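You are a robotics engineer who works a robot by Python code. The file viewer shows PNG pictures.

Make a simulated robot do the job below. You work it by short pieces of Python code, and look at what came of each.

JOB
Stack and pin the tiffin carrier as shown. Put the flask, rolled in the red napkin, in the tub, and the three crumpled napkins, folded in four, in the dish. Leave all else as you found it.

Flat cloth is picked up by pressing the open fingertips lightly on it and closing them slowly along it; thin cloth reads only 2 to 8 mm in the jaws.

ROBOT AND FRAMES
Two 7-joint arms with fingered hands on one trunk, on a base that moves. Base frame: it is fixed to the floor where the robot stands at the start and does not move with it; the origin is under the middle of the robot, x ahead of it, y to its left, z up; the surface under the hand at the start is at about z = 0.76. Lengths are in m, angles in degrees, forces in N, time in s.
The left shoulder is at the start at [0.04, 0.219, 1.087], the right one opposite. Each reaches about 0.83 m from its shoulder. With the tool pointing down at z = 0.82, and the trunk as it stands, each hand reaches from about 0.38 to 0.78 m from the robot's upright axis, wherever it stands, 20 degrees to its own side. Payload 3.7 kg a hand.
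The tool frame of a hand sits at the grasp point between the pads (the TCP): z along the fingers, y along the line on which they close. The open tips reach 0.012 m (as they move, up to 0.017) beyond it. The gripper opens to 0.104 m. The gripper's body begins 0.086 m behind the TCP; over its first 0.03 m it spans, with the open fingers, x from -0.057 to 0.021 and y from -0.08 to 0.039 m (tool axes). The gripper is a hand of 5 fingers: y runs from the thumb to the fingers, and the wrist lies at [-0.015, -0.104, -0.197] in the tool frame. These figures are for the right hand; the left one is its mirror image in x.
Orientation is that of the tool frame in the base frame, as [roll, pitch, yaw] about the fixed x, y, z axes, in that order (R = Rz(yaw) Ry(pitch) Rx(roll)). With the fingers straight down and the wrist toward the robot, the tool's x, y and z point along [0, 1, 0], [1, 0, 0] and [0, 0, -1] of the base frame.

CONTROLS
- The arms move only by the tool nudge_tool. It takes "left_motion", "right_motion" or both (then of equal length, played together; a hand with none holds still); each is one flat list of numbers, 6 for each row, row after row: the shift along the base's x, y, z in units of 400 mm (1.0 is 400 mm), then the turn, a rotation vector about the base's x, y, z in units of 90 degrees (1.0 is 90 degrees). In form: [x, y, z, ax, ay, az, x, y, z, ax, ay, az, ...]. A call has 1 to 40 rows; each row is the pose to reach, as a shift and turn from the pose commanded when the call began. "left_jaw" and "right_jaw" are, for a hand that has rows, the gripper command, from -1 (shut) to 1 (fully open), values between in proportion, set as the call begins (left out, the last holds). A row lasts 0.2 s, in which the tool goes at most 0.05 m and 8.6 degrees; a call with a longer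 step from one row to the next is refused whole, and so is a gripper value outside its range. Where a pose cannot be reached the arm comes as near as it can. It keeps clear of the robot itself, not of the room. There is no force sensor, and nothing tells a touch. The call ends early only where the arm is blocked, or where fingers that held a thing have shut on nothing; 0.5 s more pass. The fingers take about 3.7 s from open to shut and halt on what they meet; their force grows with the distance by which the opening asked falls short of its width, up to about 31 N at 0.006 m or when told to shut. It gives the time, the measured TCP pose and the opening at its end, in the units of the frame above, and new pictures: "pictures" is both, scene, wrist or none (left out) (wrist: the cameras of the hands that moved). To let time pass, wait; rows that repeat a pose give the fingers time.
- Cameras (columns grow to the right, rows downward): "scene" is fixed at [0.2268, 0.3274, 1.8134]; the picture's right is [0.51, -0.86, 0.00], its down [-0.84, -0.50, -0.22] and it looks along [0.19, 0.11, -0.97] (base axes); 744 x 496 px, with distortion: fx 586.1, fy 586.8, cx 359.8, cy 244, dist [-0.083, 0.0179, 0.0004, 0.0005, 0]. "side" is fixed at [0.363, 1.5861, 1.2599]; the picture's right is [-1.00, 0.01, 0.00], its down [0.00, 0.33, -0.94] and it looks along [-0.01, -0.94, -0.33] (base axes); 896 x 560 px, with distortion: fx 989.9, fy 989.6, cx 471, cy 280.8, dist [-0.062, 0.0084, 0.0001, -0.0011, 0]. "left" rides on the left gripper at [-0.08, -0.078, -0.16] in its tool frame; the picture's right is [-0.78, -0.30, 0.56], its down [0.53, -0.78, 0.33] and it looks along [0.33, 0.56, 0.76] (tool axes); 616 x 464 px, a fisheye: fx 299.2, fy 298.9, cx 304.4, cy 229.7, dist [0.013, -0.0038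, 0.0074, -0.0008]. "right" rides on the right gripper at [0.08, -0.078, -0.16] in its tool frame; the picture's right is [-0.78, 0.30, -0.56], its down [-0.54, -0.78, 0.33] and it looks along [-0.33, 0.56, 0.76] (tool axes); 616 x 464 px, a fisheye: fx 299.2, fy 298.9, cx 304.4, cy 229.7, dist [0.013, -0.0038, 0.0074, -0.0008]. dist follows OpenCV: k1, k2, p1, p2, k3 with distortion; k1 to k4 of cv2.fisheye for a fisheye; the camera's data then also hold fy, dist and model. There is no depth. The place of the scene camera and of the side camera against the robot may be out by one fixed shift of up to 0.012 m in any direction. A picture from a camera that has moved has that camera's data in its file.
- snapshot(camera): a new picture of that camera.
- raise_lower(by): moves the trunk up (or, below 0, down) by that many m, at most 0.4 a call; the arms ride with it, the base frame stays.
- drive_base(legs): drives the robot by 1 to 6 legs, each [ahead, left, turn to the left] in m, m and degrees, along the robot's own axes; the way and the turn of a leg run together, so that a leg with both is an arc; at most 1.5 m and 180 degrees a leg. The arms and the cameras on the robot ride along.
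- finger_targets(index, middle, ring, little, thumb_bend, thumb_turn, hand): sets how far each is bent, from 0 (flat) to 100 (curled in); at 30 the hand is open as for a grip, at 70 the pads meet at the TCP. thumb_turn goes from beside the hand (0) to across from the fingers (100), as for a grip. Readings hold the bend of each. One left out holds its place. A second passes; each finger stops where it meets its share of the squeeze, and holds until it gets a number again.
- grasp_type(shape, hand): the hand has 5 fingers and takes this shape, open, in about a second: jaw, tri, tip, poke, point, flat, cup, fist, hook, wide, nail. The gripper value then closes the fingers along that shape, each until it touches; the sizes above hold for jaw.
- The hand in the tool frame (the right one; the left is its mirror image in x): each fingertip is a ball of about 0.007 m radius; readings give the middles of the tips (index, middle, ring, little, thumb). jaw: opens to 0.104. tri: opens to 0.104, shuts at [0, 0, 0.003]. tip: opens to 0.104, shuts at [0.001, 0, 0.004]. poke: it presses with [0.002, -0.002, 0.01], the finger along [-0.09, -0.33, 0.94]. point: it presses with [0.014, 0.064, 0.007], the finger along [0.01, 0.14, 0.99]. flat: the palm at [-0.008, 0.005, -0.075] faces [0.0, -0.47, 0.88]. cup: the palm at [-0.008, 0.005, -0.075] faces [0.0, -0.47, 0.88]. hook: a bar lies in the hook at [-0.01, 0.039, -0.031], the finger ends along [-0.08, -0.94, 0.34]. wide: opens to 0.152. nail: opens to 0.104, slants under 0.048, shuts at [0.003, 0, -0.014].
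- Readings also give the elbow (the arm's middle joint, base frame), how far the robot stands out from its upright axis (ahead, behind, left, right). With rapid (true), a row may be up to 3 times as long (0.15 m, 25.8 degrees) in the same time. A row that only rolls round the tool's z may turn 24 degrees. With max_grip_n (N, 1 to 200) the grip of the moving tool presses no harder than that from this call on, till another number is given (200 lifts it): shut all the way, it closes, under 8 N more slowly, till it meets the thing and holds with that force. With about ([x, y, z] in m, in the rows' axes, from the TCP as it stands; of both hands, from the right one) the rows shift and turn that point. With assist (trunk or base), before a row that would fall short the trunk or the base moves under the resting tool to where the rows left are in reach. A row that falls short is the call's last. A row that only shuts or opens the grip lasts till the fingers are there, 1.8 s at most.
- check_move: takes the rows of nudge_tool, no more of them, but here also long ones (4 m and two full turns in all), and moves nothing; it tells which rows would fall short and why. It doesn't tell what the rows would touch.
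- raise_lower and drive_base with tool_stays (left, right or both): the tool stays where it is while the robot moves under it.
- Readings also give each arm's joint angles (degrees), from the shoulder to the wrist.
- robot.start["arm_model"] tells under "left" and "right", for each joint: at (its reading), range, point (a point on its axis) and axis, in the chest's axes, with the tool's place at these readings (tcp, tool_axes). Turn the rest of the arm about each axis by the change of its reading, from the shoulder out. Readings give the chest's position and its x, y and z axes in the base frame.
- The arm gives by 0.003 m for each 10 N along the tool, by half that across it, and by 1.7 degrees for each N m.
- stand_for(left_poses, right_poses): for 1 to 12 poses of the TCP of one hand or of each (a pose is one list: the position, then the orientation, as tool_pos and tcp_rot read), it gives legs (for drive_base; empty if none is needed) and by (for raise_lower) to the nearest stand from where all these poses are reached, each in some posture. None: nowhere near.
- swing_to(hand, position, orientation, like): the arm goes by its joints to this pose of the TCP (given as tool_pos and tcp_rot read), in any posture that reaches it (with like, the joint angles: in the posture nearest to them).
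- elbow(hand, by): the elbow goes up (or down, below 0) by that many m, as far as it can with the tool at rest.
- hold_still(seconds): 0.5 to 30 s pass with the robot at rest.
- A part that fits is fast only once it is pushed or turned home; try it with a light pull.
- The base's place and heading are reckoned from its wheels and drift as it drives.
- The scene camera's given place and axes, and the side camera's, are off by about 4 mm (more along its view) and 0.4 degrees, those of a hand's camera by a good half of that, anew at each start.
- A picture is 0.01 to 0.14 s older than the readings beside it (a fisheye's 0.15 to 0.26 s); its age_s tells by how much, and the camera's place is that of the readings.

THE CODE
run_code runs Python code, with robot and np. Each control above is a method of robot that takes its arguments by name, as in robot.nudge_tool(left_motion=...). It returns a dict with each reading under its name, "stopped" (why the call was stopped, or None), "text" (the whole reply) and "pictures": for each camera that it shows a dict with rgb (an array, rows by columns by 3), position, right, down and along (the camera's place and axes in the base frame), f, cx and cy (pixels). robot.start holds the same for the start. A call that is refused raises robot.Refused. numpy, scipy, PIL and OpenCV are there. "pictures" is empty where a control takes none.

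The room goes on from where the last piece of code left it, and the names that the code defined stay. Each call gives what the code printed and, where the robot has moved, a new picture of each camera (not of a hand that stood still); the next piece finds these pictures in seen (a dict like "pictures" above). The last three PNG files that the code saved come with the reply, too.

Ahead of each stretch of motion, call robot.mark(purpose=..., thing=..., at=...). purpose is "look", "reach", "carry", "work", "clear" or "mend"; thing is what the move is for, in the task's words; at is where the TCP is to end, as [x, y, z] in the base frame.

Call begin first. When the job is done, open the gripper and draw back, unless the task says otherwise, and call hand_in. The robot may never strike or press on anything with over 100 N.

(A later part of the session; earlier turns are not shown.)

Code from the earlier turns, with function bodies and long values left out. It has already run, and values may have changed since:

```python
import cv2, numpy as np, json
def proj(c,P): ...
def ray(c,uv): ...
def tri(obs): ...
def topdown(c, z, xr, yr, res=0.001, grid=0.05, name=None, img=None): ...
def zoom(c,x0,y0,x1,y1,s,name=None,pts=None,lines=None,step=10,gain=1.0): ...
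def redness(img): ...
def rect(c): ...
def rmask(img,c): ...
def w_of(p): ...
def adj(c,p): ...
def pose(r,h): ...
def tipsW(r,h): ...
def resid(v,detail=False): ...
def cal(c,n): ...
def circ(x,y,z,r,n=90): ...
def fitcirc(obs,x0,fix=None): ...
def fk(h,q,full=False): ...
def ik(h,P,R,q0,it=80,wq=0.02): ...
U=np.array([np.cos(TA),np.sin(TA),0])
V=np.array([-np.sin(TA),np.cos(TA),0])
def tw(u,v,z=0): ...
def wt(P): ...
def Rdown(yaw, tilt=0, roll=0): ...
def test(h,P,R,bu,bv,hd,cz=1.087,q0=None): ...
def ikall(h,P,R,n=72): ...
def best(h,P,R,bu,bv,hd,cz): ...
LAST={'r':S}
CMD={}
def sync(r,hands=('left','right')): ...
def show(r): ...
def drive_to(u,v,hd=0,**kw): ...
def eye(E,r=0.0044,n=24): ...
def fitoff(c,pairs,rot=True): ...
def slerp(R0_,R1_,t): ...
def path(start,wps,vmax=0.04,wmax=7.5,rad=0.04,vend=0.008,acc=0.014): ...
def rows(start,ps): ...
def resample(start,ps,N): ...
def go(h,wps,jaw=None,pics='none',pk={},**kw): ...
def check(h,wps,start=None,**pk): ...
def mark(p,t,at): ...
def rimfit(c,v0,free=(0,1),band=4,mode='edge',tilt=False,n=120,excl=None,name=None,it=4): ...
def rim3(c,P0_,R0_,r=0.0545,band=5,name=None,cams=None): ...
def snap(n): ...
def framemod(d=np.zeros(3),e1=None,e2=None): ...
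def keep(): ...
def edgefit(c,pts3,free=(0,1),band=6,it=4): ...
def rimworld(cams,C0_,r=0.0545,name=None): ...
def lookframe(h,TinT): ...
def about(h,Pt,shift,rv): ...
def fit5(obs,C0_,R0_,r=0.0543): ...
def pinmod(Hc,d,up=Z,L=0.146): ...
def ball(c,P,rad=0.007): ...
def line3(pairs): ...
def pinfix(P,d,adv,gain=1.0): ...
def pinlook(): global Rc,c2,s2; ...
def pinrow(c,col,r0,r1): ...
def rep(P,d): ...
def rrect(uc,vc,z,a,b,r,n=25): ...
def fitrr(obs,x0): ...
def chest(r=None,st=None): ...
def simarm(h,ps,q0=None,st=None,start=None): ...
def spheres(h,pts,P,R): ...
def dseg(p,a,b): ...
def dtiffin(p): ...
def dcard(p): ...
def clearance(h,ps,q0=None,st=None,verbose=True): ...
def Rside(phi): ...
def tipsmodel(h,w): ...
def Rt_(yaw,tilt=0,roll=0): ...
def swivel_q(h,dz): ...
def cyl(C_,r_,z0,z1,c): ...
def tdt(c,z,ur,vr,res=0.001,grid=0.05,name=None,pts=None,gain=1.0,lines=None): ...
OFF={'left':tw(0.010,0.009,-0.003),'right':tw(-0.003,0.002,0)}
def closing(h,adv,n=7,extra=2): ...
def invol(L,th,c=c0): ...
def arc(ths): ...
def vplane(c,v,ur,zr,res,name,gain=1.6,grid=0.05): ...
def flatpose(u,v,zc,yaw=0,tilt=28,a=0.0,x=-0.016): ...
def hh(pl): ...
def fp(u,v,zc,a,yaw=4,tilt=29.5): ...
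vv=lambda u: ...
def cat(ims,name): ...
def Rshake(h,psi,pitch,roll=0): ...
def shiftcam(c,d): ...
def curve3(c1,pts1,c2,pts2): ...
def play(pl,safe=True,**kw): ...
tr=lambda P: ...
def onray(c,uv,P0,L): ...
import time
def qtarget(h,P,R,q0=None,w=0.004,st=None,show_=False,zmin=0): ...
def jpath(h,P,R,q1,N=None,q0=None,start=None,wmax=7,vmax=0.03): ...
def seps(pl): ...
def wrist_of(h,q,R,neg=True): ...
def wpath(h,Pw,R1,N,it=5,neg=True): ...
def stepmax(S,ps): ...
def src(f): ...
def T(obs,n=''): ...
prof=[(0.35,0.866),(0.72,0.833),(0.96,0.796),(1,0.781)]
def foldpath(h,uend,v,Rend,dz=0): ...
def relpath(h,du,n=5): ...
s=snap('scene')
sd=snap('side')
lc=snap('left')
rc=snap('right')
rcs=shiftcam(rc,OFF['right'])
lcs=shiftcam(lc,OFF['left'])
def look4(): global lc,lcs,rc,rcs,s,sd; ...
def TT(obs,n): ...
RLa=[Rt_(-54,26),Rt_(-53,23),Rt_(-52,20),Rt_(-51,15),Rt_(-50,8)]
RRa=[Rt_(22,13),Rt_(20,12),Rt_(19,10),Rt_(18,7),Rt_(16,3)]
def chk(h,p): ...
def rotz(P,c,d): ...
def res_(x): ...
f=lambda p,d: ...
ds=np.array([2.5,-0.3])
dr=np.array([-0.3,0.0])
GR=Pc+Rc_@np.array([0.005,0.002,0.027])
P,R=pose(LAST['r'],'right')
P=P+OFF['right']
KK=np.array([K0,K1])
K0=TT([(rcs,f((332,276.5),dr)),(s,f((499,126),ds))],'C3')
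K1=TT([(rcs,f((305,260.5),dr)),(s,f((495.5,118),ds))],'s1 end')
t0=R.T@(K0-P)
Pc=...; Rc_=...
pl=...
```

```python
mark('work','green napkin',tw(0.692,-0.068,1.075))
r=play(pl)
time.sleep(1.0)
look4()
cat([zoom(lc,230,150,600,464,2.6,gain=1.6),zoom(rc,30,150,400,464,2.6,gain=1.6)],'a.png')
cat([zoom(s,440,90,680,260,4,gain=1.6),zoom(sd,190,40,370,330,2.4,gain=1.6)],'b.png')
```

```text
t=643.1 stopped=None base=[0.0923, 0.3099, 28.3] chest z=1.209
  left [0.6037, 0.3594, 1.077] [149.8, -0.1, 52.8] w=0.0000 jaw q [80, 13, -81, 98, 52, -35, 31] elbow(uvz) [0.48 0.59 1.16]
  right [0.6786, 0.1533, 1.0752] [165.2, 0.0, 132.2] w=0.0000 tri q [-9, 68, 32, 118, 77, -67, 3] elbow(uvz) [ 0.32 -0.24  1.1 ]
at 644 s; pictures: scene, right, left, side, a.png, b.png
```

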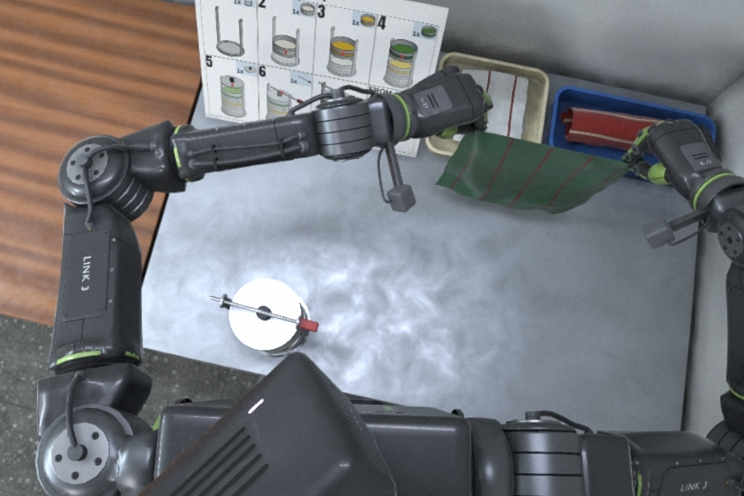

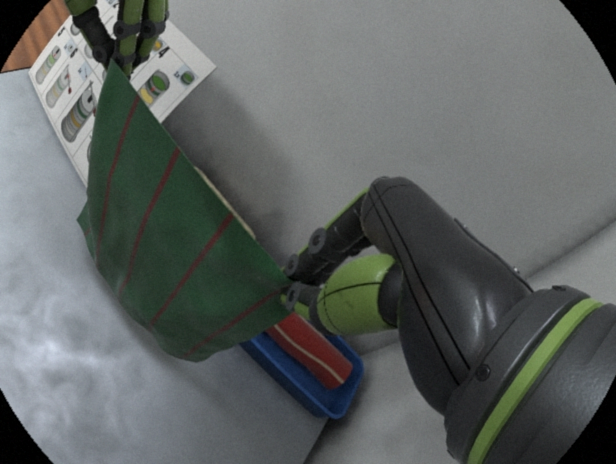

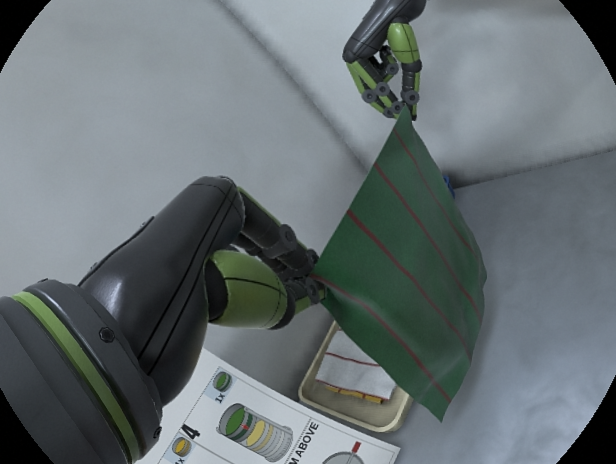

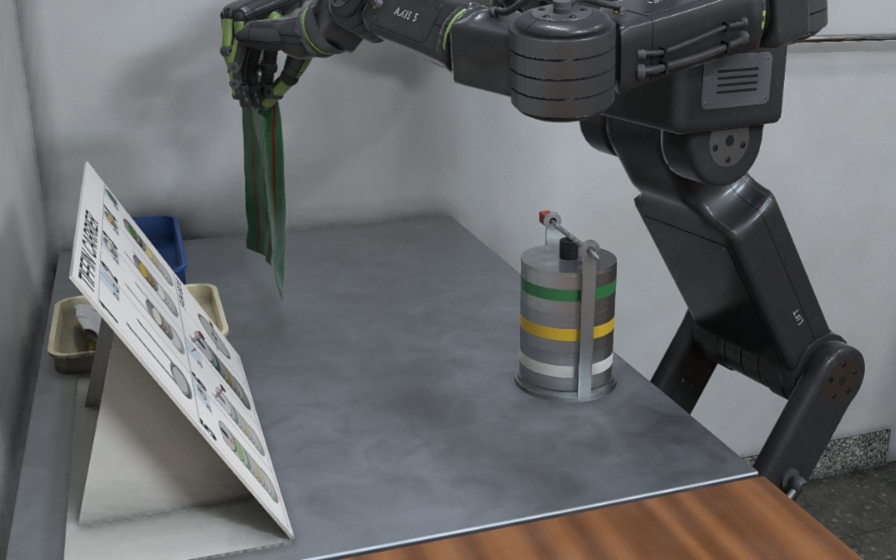

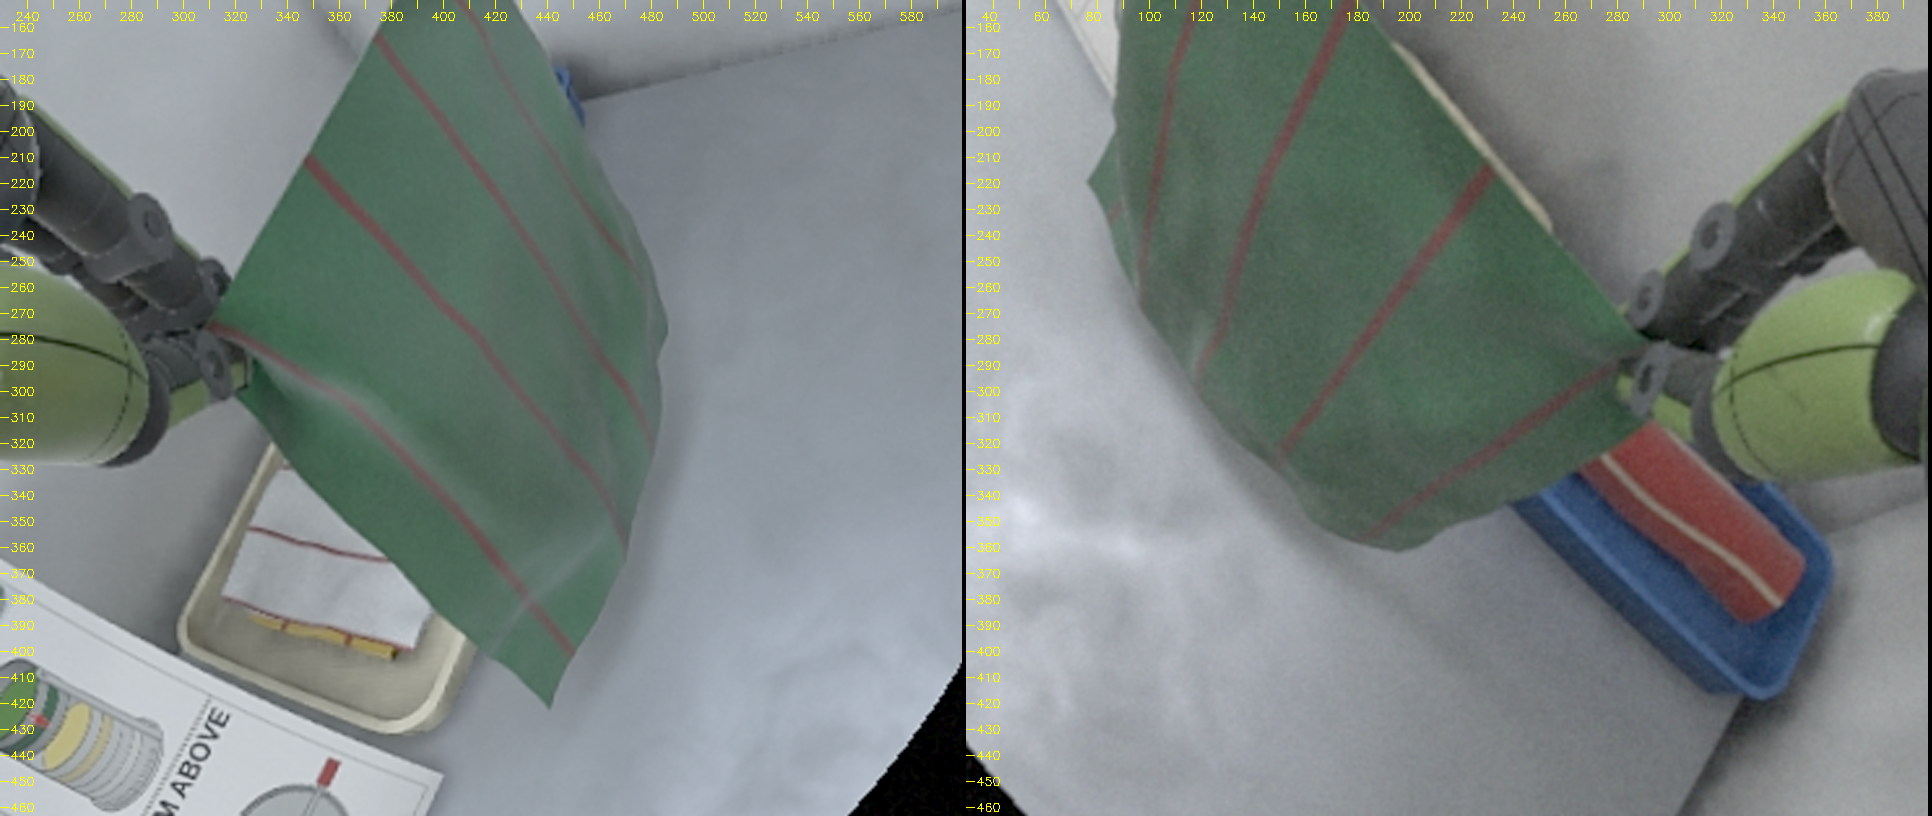

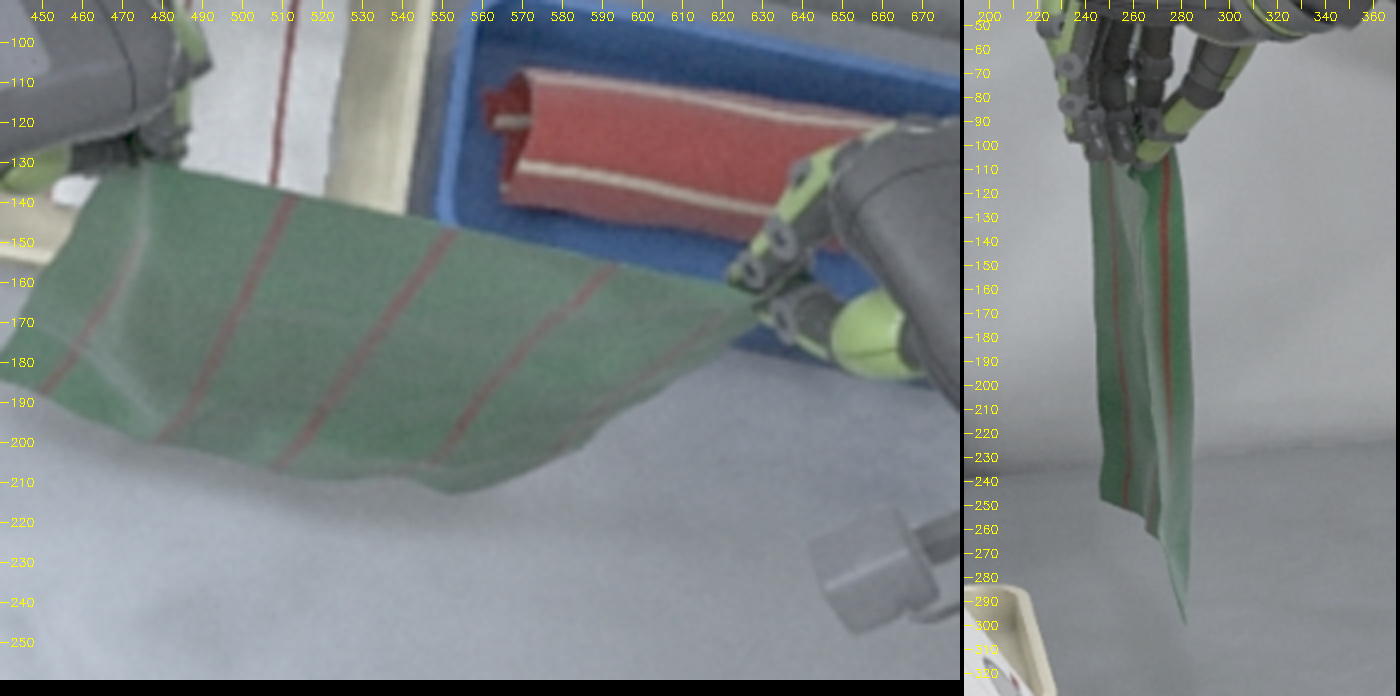

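```python
r=robot.hold_still(seconds=3); LAST['r']=r
look4()
cat([zoom(lc,380,240,520,440,4,gain=1.6),zoom(sd,225,180,305,320,6,gain=1.7)],'a.png')
cat([zoom(s,425,150,605,230,9,gain=1.6)],'b.png')
```

```text
at 647 s; pictures: scene, side, a.png, b.png
```

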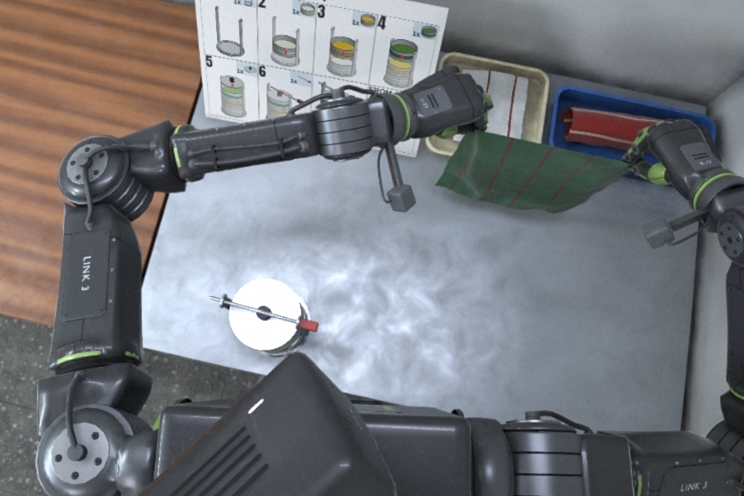

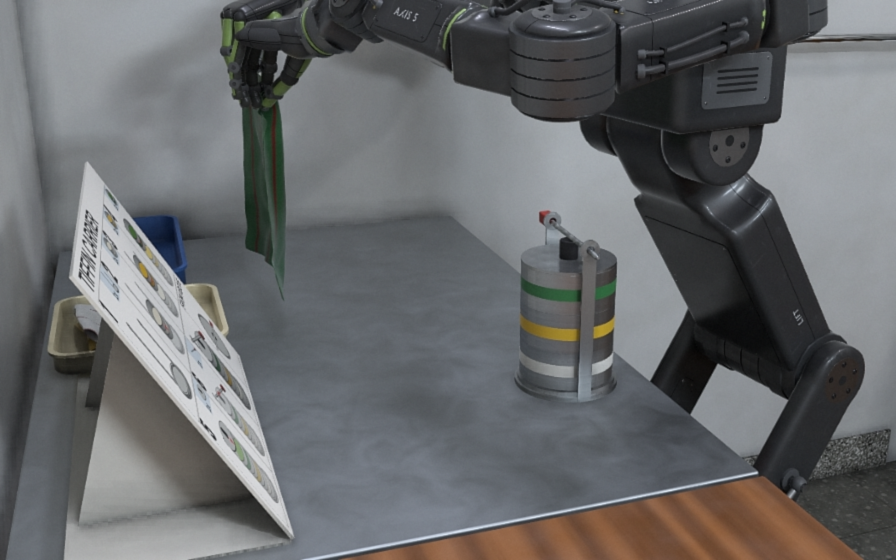

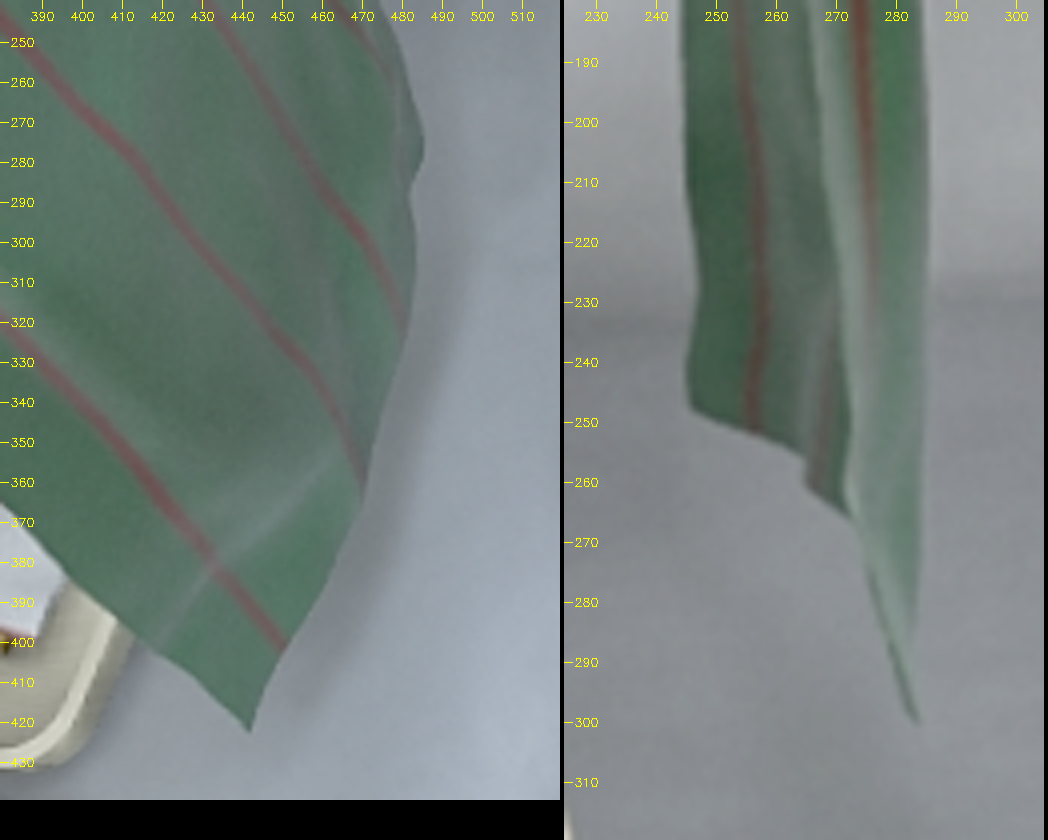

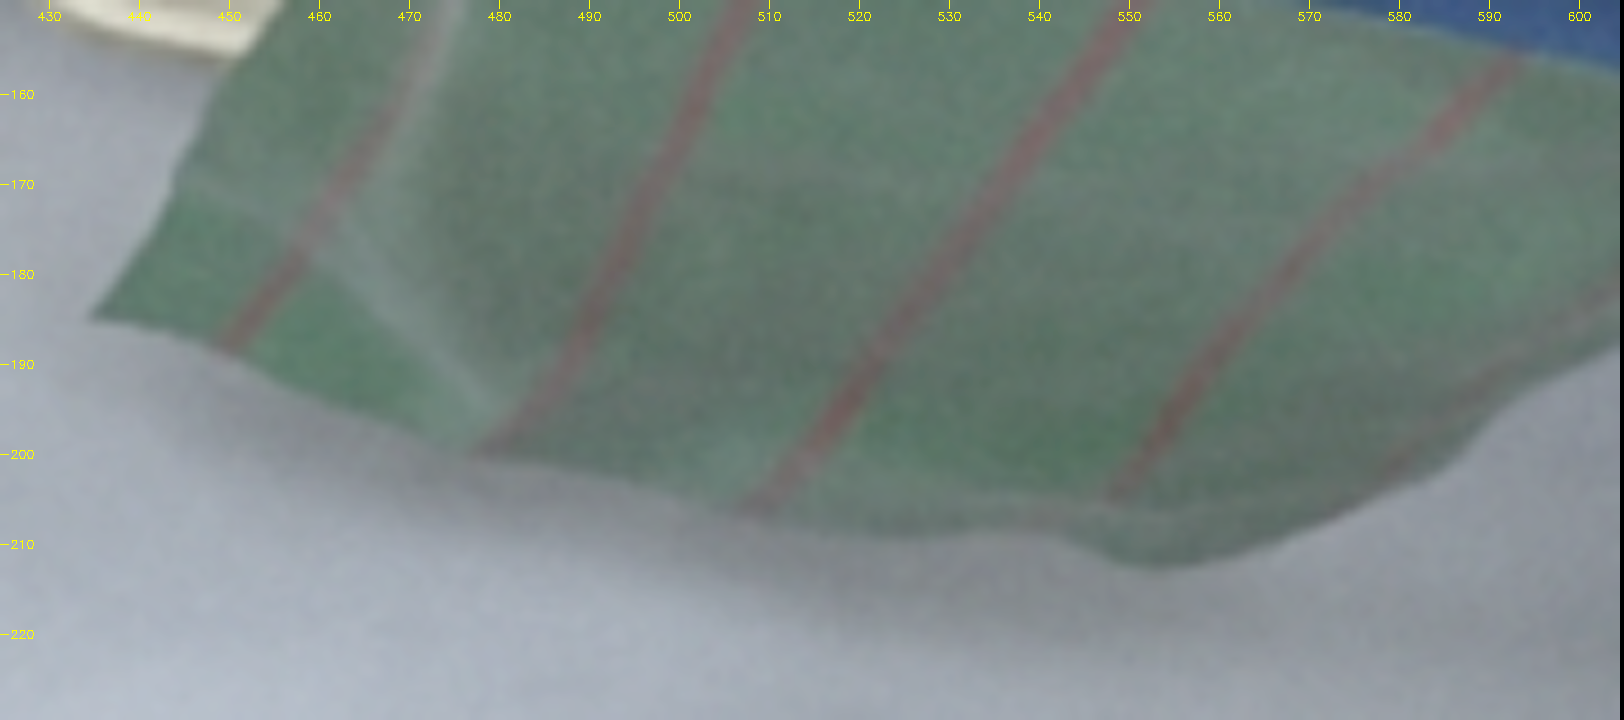

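```python
T([(lcs,(441.5,422.5)),(sd,(284,300.5)),(s,(434.5,185))],'low left')
T([(lcs,(451,402)),(s,(449.5,189))],'s5')
T([(lcs,(470.5,362)),(s,(478,200.3))],'s4')
T([(lcs,(481,322)),(s,(507.5,207.3))],'s3')
T([(lcs,(417,402)),(s,(443.5,171))],'left edge 4cm up')
T([(lcs,(432,380)),(s,(459.5,176.5))],'s5 up')
T([(sd,(267,263)),(s,(540,208))],'s2')
for uv,v in [((245.5,247.5),-0.095),((256,252),-0.07),((245,200),-0.095),((245,120),-0.095)]:
    rr=ray(sd,uv); print(uv,np.round(wt(sd['position']+rr*((v-wt(sd['position'])[1])/(rr@V))),3))
```

```text
low left [0.6861 0.1748 0.8152] [[-0.1, 0.7], [-0.3, -0.2], [0.3, 0.2]]
s5 [0.6831 0.1477 0.8174] [[-0.5, 0.0], [0.0, 0.4]]
s4 [0.6725 0.0941 0.8187] [[-0.3, -0.0], [-0.0, 0.2]]
s3 [0.6679 0.0415 0.8264] [[-0.3, -0.0], [-0.0, 0.2]]
left edge 4cm up [0.6863 0.1705 0.8936] [[1.0, -0.5], [-0.3, -0.5]]
s5 up [0.6893 0.1399 0.8736] [[0.2, -0.0], [-0.0, -0.1]]
s2 [ 0.6836 -0.0203  0.8058] [[-1.9, -0.7], [-0.7, 1.5]]
(245.5, 247.5) [ 0.703 -0.095  0.809]
(256, 252) [ 0.69  -0.07   0.808]
(245, 200) [ 0.698 -0.095  0.883]
(245, 120) [ 0.689 -0.095  1.004]
at 647 s; pictures: none, as the robot has not moved
```

```python
way=[(0.714,1.058),(0.718,1.036),(0.702,1.010),(0.656,0.972),(0.568,0.876)]
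vl,vr=0.144,-0.075
pl={'left':path(CMD['left'],[(tw(u-0.008,vl,z+0.002),R_) for (u,z),R_ in zip(way,RLa)],vmax=0.02,vend=0.005,acc=0.005,rad=0.02),
    'right':path(CMD['right'],[(tw(u,vr,z),R_) for (u,z),R_ in zip(way,RRa)],vmax=0.02,vend=0.005,acc=0.005,rad=0.02)}
print(len(pl['left']),len(pl['right']),hh(pl),seps(pl))
for h in pl: clearance(h,pl[h])
mark('work','green napkin',tw(0.568,vr,0.876))
r=play(pl)
look4()
a=tdt(s,0.761,(0.48,0.8),(-0.18,0.24),res=0.0006,gain=1.4)
b=tdt(rcs,0.761,(0.48,0.8),(-0.18,0.24),res=0.0006,gain=1.5)
cat([a,b],'a.png')
cat([tdt(lcs,0.761,(0.48,0.8),(-0.18,0.24),res=0.0006,gain=1.5),zoom(sd,200,170,420,370,3,gain=1.6)],'b.png')
```

```text
15 16 (0.155, 'cam', 'cam', 15) [0.221 0.221 0.221 0.221 0.221 0.221 0.221 0.221 0.221 0.221 0.221 0.221 0.221 0.221 0.221 0.221]
left clear {'tiffin': (0.086, 'elbow', 14), 'wall': (0.466, 'knuckle', 14), 'card': (0.17, 'knuckle', 3), 'table': (0.169, 'knuckle', 14)} ikerr 0.000 end q [65, 7, -95, 106, 30, -56, 51] elbow [0.47 0.55 1.07]
right clear {'tiffin': (0.329, 'cam', 15), 'wall': (0.032, 'elbow', 1), 'card': (0.325, 'knuckle', 3), 'table': (0.166, 'knuckle', 15)} ikerr 0.000 end q [-39, 43, 33, 130, 52, -61, 2] elbow [ 0.18 -0.2   1.02]
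t=651.8 stopped=None base=[0.0923, 0.3099, 28.3] chest z=1.210
  left [0.4869, 0.3131, 0.8775] [172.0, -0.2, 58.4] w=0.0000 jaw q [65, 6, -96, 105, 30, -56, 51] elbow(uvz) [0.47 0.55 1.07]
  right [0.5624, 0.1082, 0.8766] [177.2, 0.2, 124.5] w=0.0000 tri q [-39, 43, 34, 130, 52, -62, 2] elbow(uvz) [ 0.18 -0.19  1.02]
at 652 s; pictures: scene, right, left, side, a.png, b.png
```

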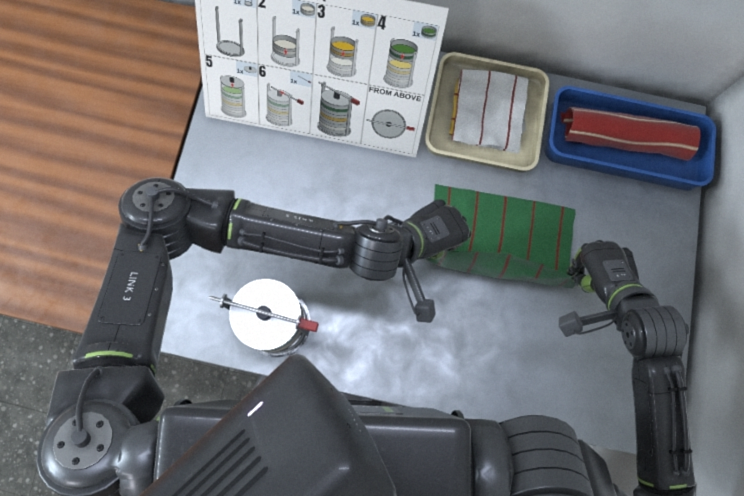

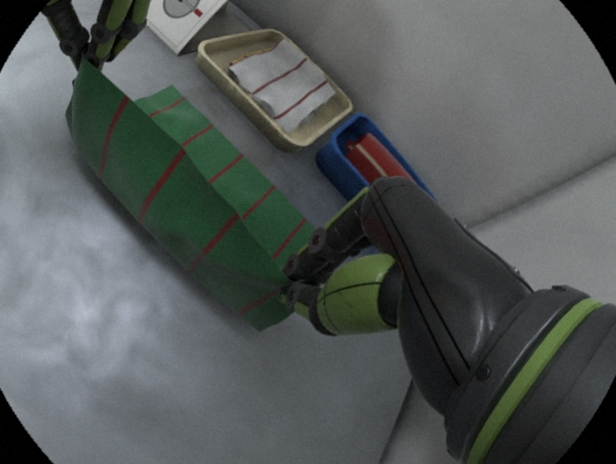

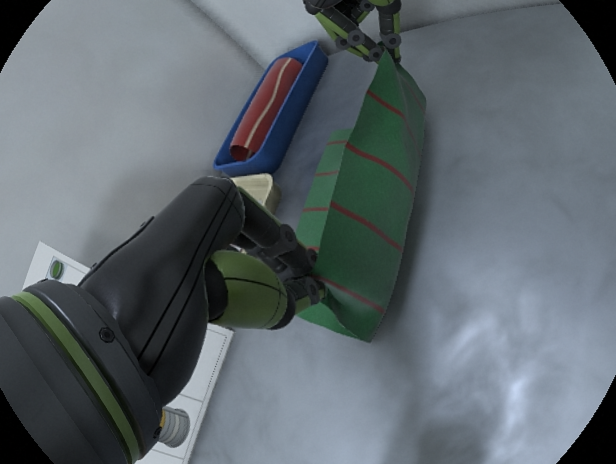

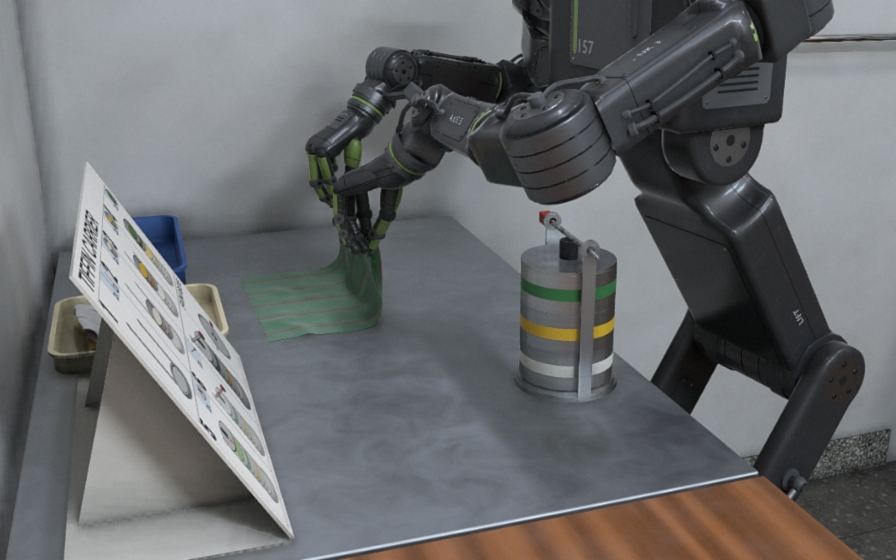

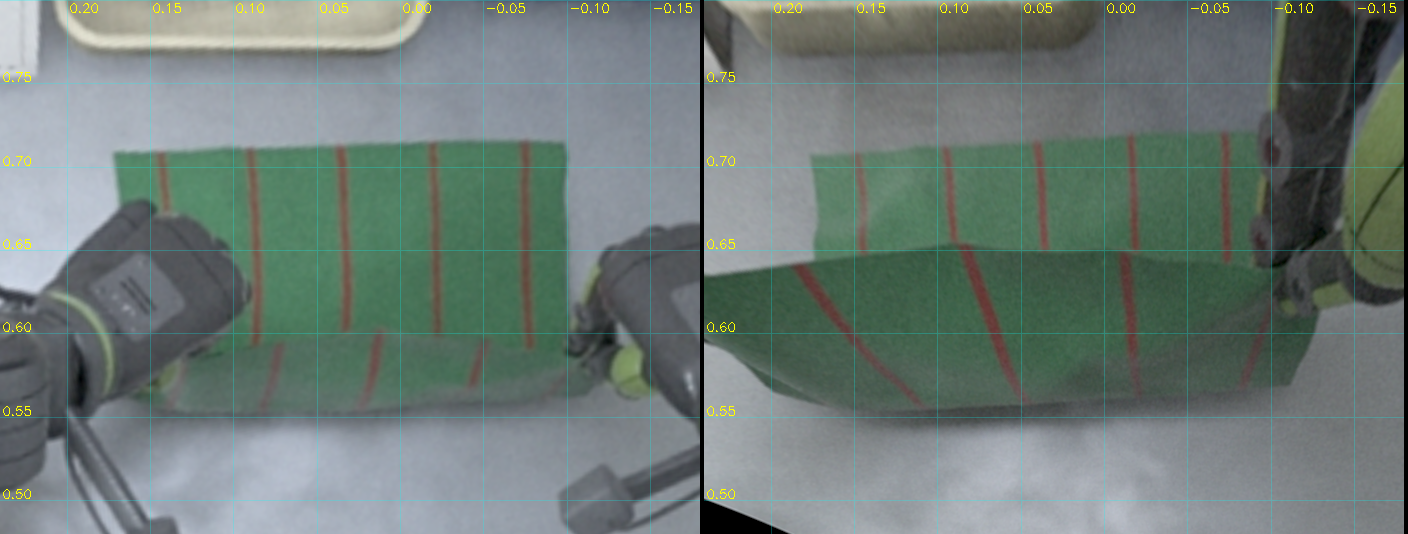

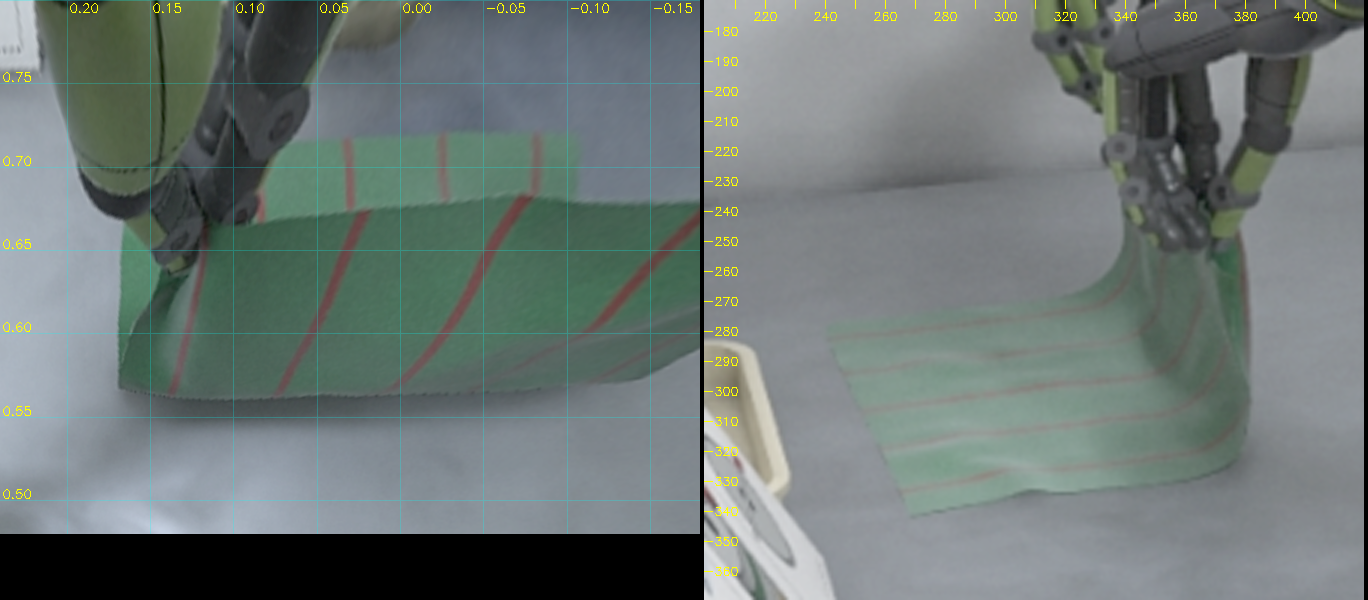

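```python
pl={'left':foldpath('left',0.671,0.143,RLa[-1],dz=0.003),'right':foldpath('right',0.693,-0.076,RRa[-1])}
print(len(pl['left']),len(pl['right']),hh(pl),seps(pl))
for h in pl: clearance(h,pl[h])
mark('work','green napkin',tw(0.693,-0.076,0.781))
r=play(pl)
look4()
a=tdt(s,0.763,(0.52,0.78),(-0.16,0.22),res=0.0005,gain=1.4)
b=tdt(rcs,0.763,(0.52,0.78),(-0.16,0.22),res=0.0005,gain=1.6)
cat([a,b],'a.png')
cat([tdt(lcs,0.763,(0.52,0.78),(-0.16,0.22),res=0.0005,gain=1.6),zoom(sd,210,220,400,360,5,gain=1.6)],'b.png')
```

```text
13 13 (0.155, 'cam', 'cam', 0) [0.221 0.221 0.221 0.221 0.221 0.221 0.221 0.221 0.221 0.221 0.221 0.221 0.221]
left clear {'tiffin': (0.065, 'elbow', 12), 'wall': (0.465, 'knuckle', 12), 'card': (0.08, 'knuckle', 12), 'table': (0.075, 'knuckle', 12)} ikerr 0.000 end q [63, -2, -100, 68, 44, -30, 32] elbow [0.47 0.5  1.06]
right clear {'tiffin': (0.331, 'cam', 0), 'wall': (0.082, 'elbow', 3), 'card': (0.274, 'knuckle', 12), 'table': (0.071, 'knuckle', 12)} ikerr 0.000 end q [-7, 45, 3, 98, 47, -51, -4] elbow [ 0.3  -0.17  0.98]
t=654.9 stopped=None base=[0.0923, 0.3099, 28.3] chest z=1.210
  left [0.5922, 0.3469, 0.7843] [172.0, 0.0, 58.5] w=0.0000 jaw q [61, -2, -98, 68, 43, -32, 30] elbow(uvz) [0.47 0.5  1.06]
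  right [0.6823, 0.1458, 0.7811] [177.2, 0.3, 124.3] w=0.0000 tri q [-7, 45, 4, 98, 47, -51, -4] elbow(uvz) [ 0.3  -0.17  0.99]
at 656 s; pictures: scene, right, left, side, a.png, b.png
```

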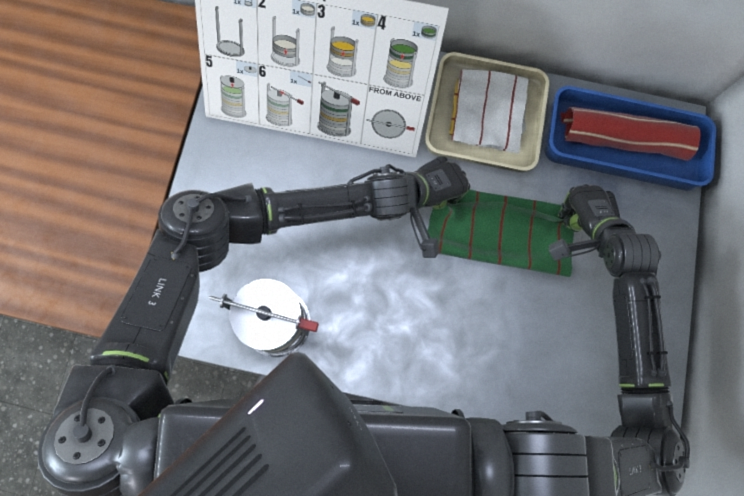

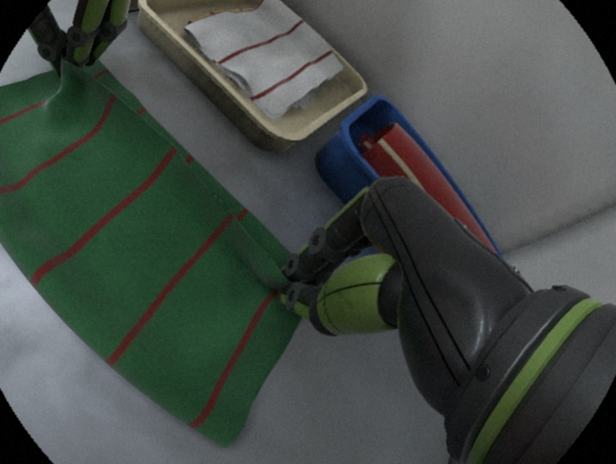

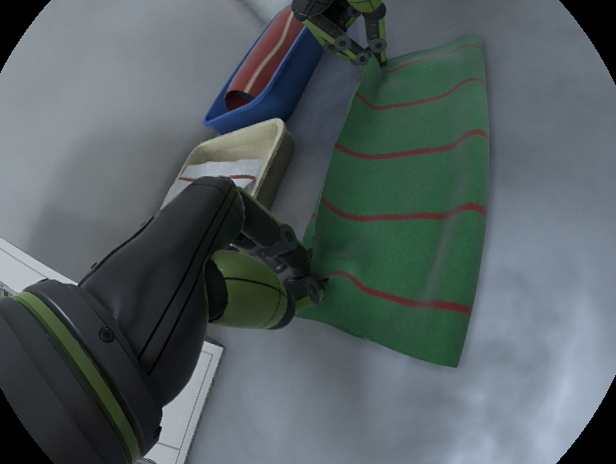

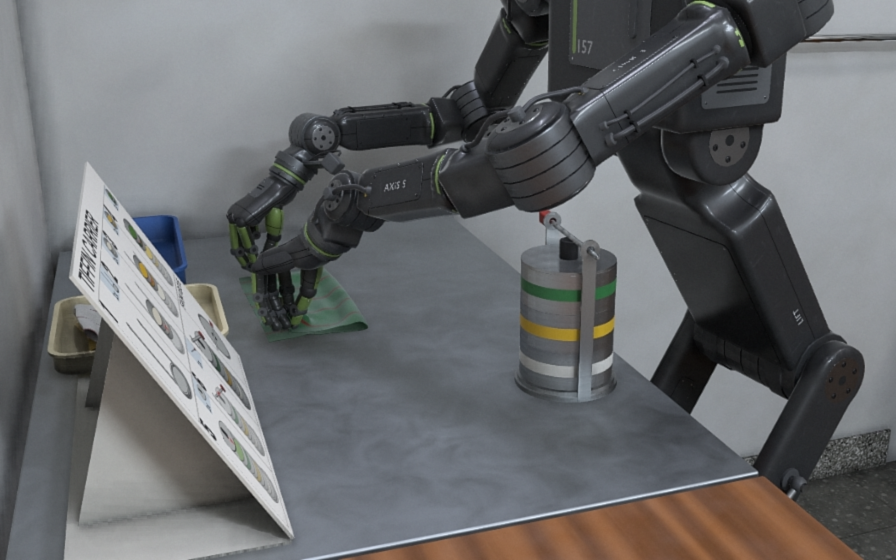

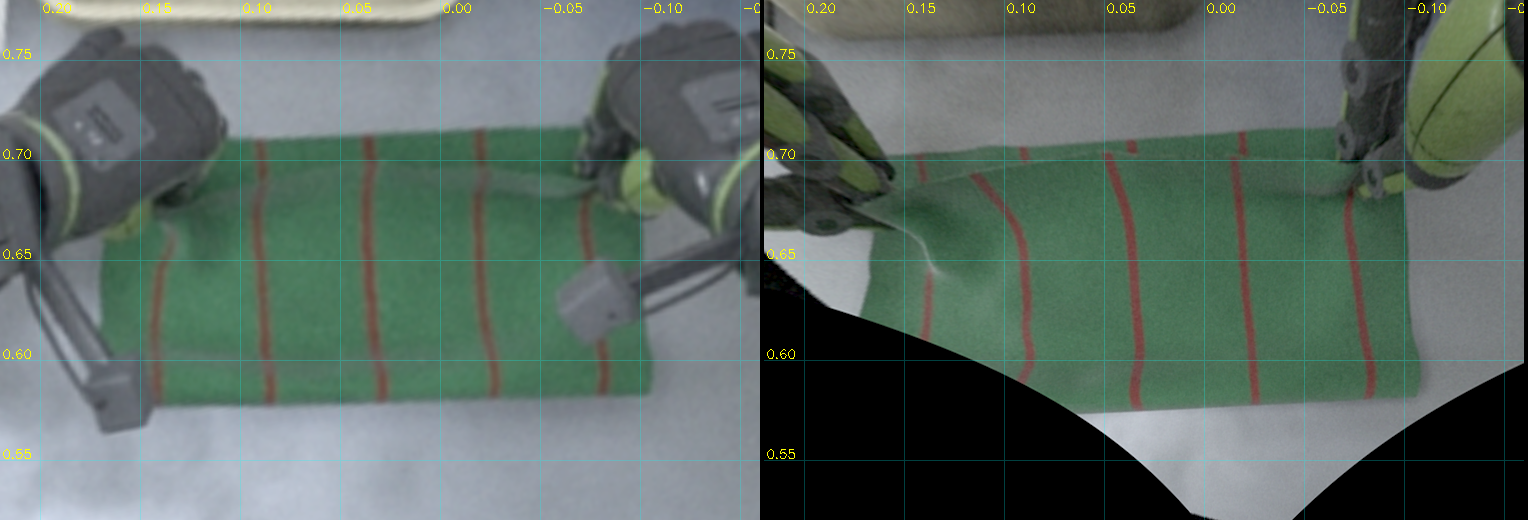

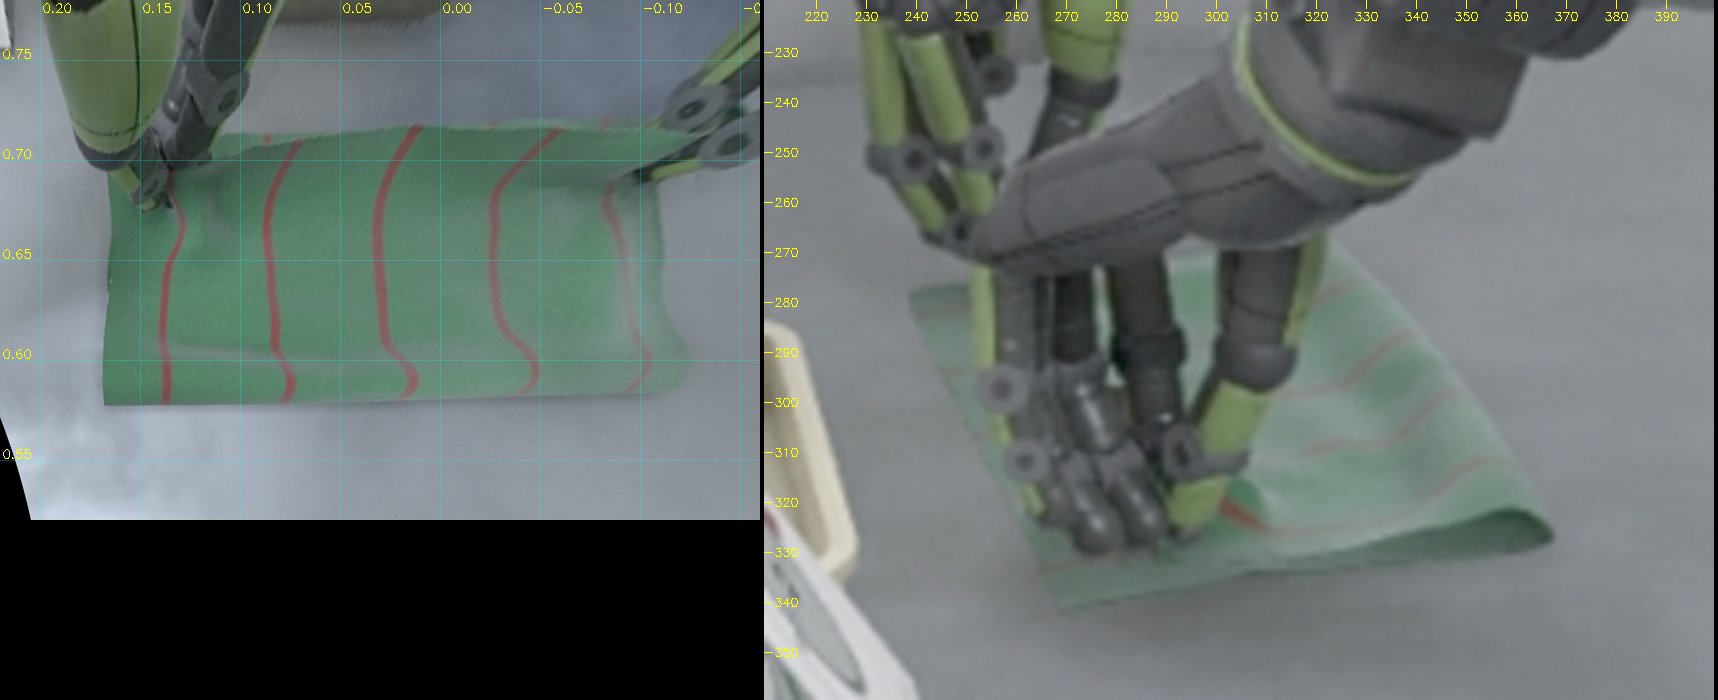

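```python
pl={'left':relpath('left',0.016),'right':relpath('right',0.016)}
for h in pl: clearance(h,pl[h])
mark('clear','green napkin',pl['right'][-1][0])
r=play(pl,jaw={'left':0.03/0.052-1,'right':0.03/0.052-1})
look4()
a=tdt(s,0.763,(0.52,0.78),(-0.16,0.22),res=0.0005,gain=1.4)
b=tdt(rcs,0.763,(0.52,0.78),(-0.16,0.22),res=0.0005,gain=1.6)
cat([a,b],'a.png')
cat([tdt(lcs,0.763,(0.52,0.78),(-0.16,0.22),res=0.0005,gain=1.6),zoom(sd,210,220,400,360,5,gain=1.6)],'b.png')
```

```text
left clear {'tiffin': (0.06, 'elbow', 0), 'wall': (0.465, 'knuckle', 9), 'card': (0.069, 'knuckle', 5), 'table': (0.076, 'knuckle', 1)} ikerr 0.000 end q [69, -1, -97, 71, 53, -35, 27] elbow [0.49 0.5  1.1 ]
right clear {'tiffin': (0.338, 'upper', 3), 'wall': (0.1, 'elbow', 9), 'card': (0.271, 'knuckle', 5), 'table': (0.071, 'knuckle', 0)} ikerr 0.000 end q [-1, 49, 4, 100, 50, -59, -1] elbow [ 0.33 -0.18  1.  ]
t=658.5 stopped=None base=[0.0922, 0.3099, 28.3] chest z=1.210
  left [0.6155, 0.3548, 0.8436] [172.0, -0.1, 58.4] w=0.0300 jaw q [63, -2, -89, 70, 49, -40, 21] elbow(uvz) [0.47 0.5  1.07]
  right [0.7052, 0.1543, 0.8413] [177.2, 0.3, 124.3] w=0.0308 tri q [-1, 49, 4, 100, 50, -59, 0] elbow(uvz) [ 0.32 -0.18  1.  ]
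at 658 s; pictures: scene, right, left, side, a.png, b.png
```

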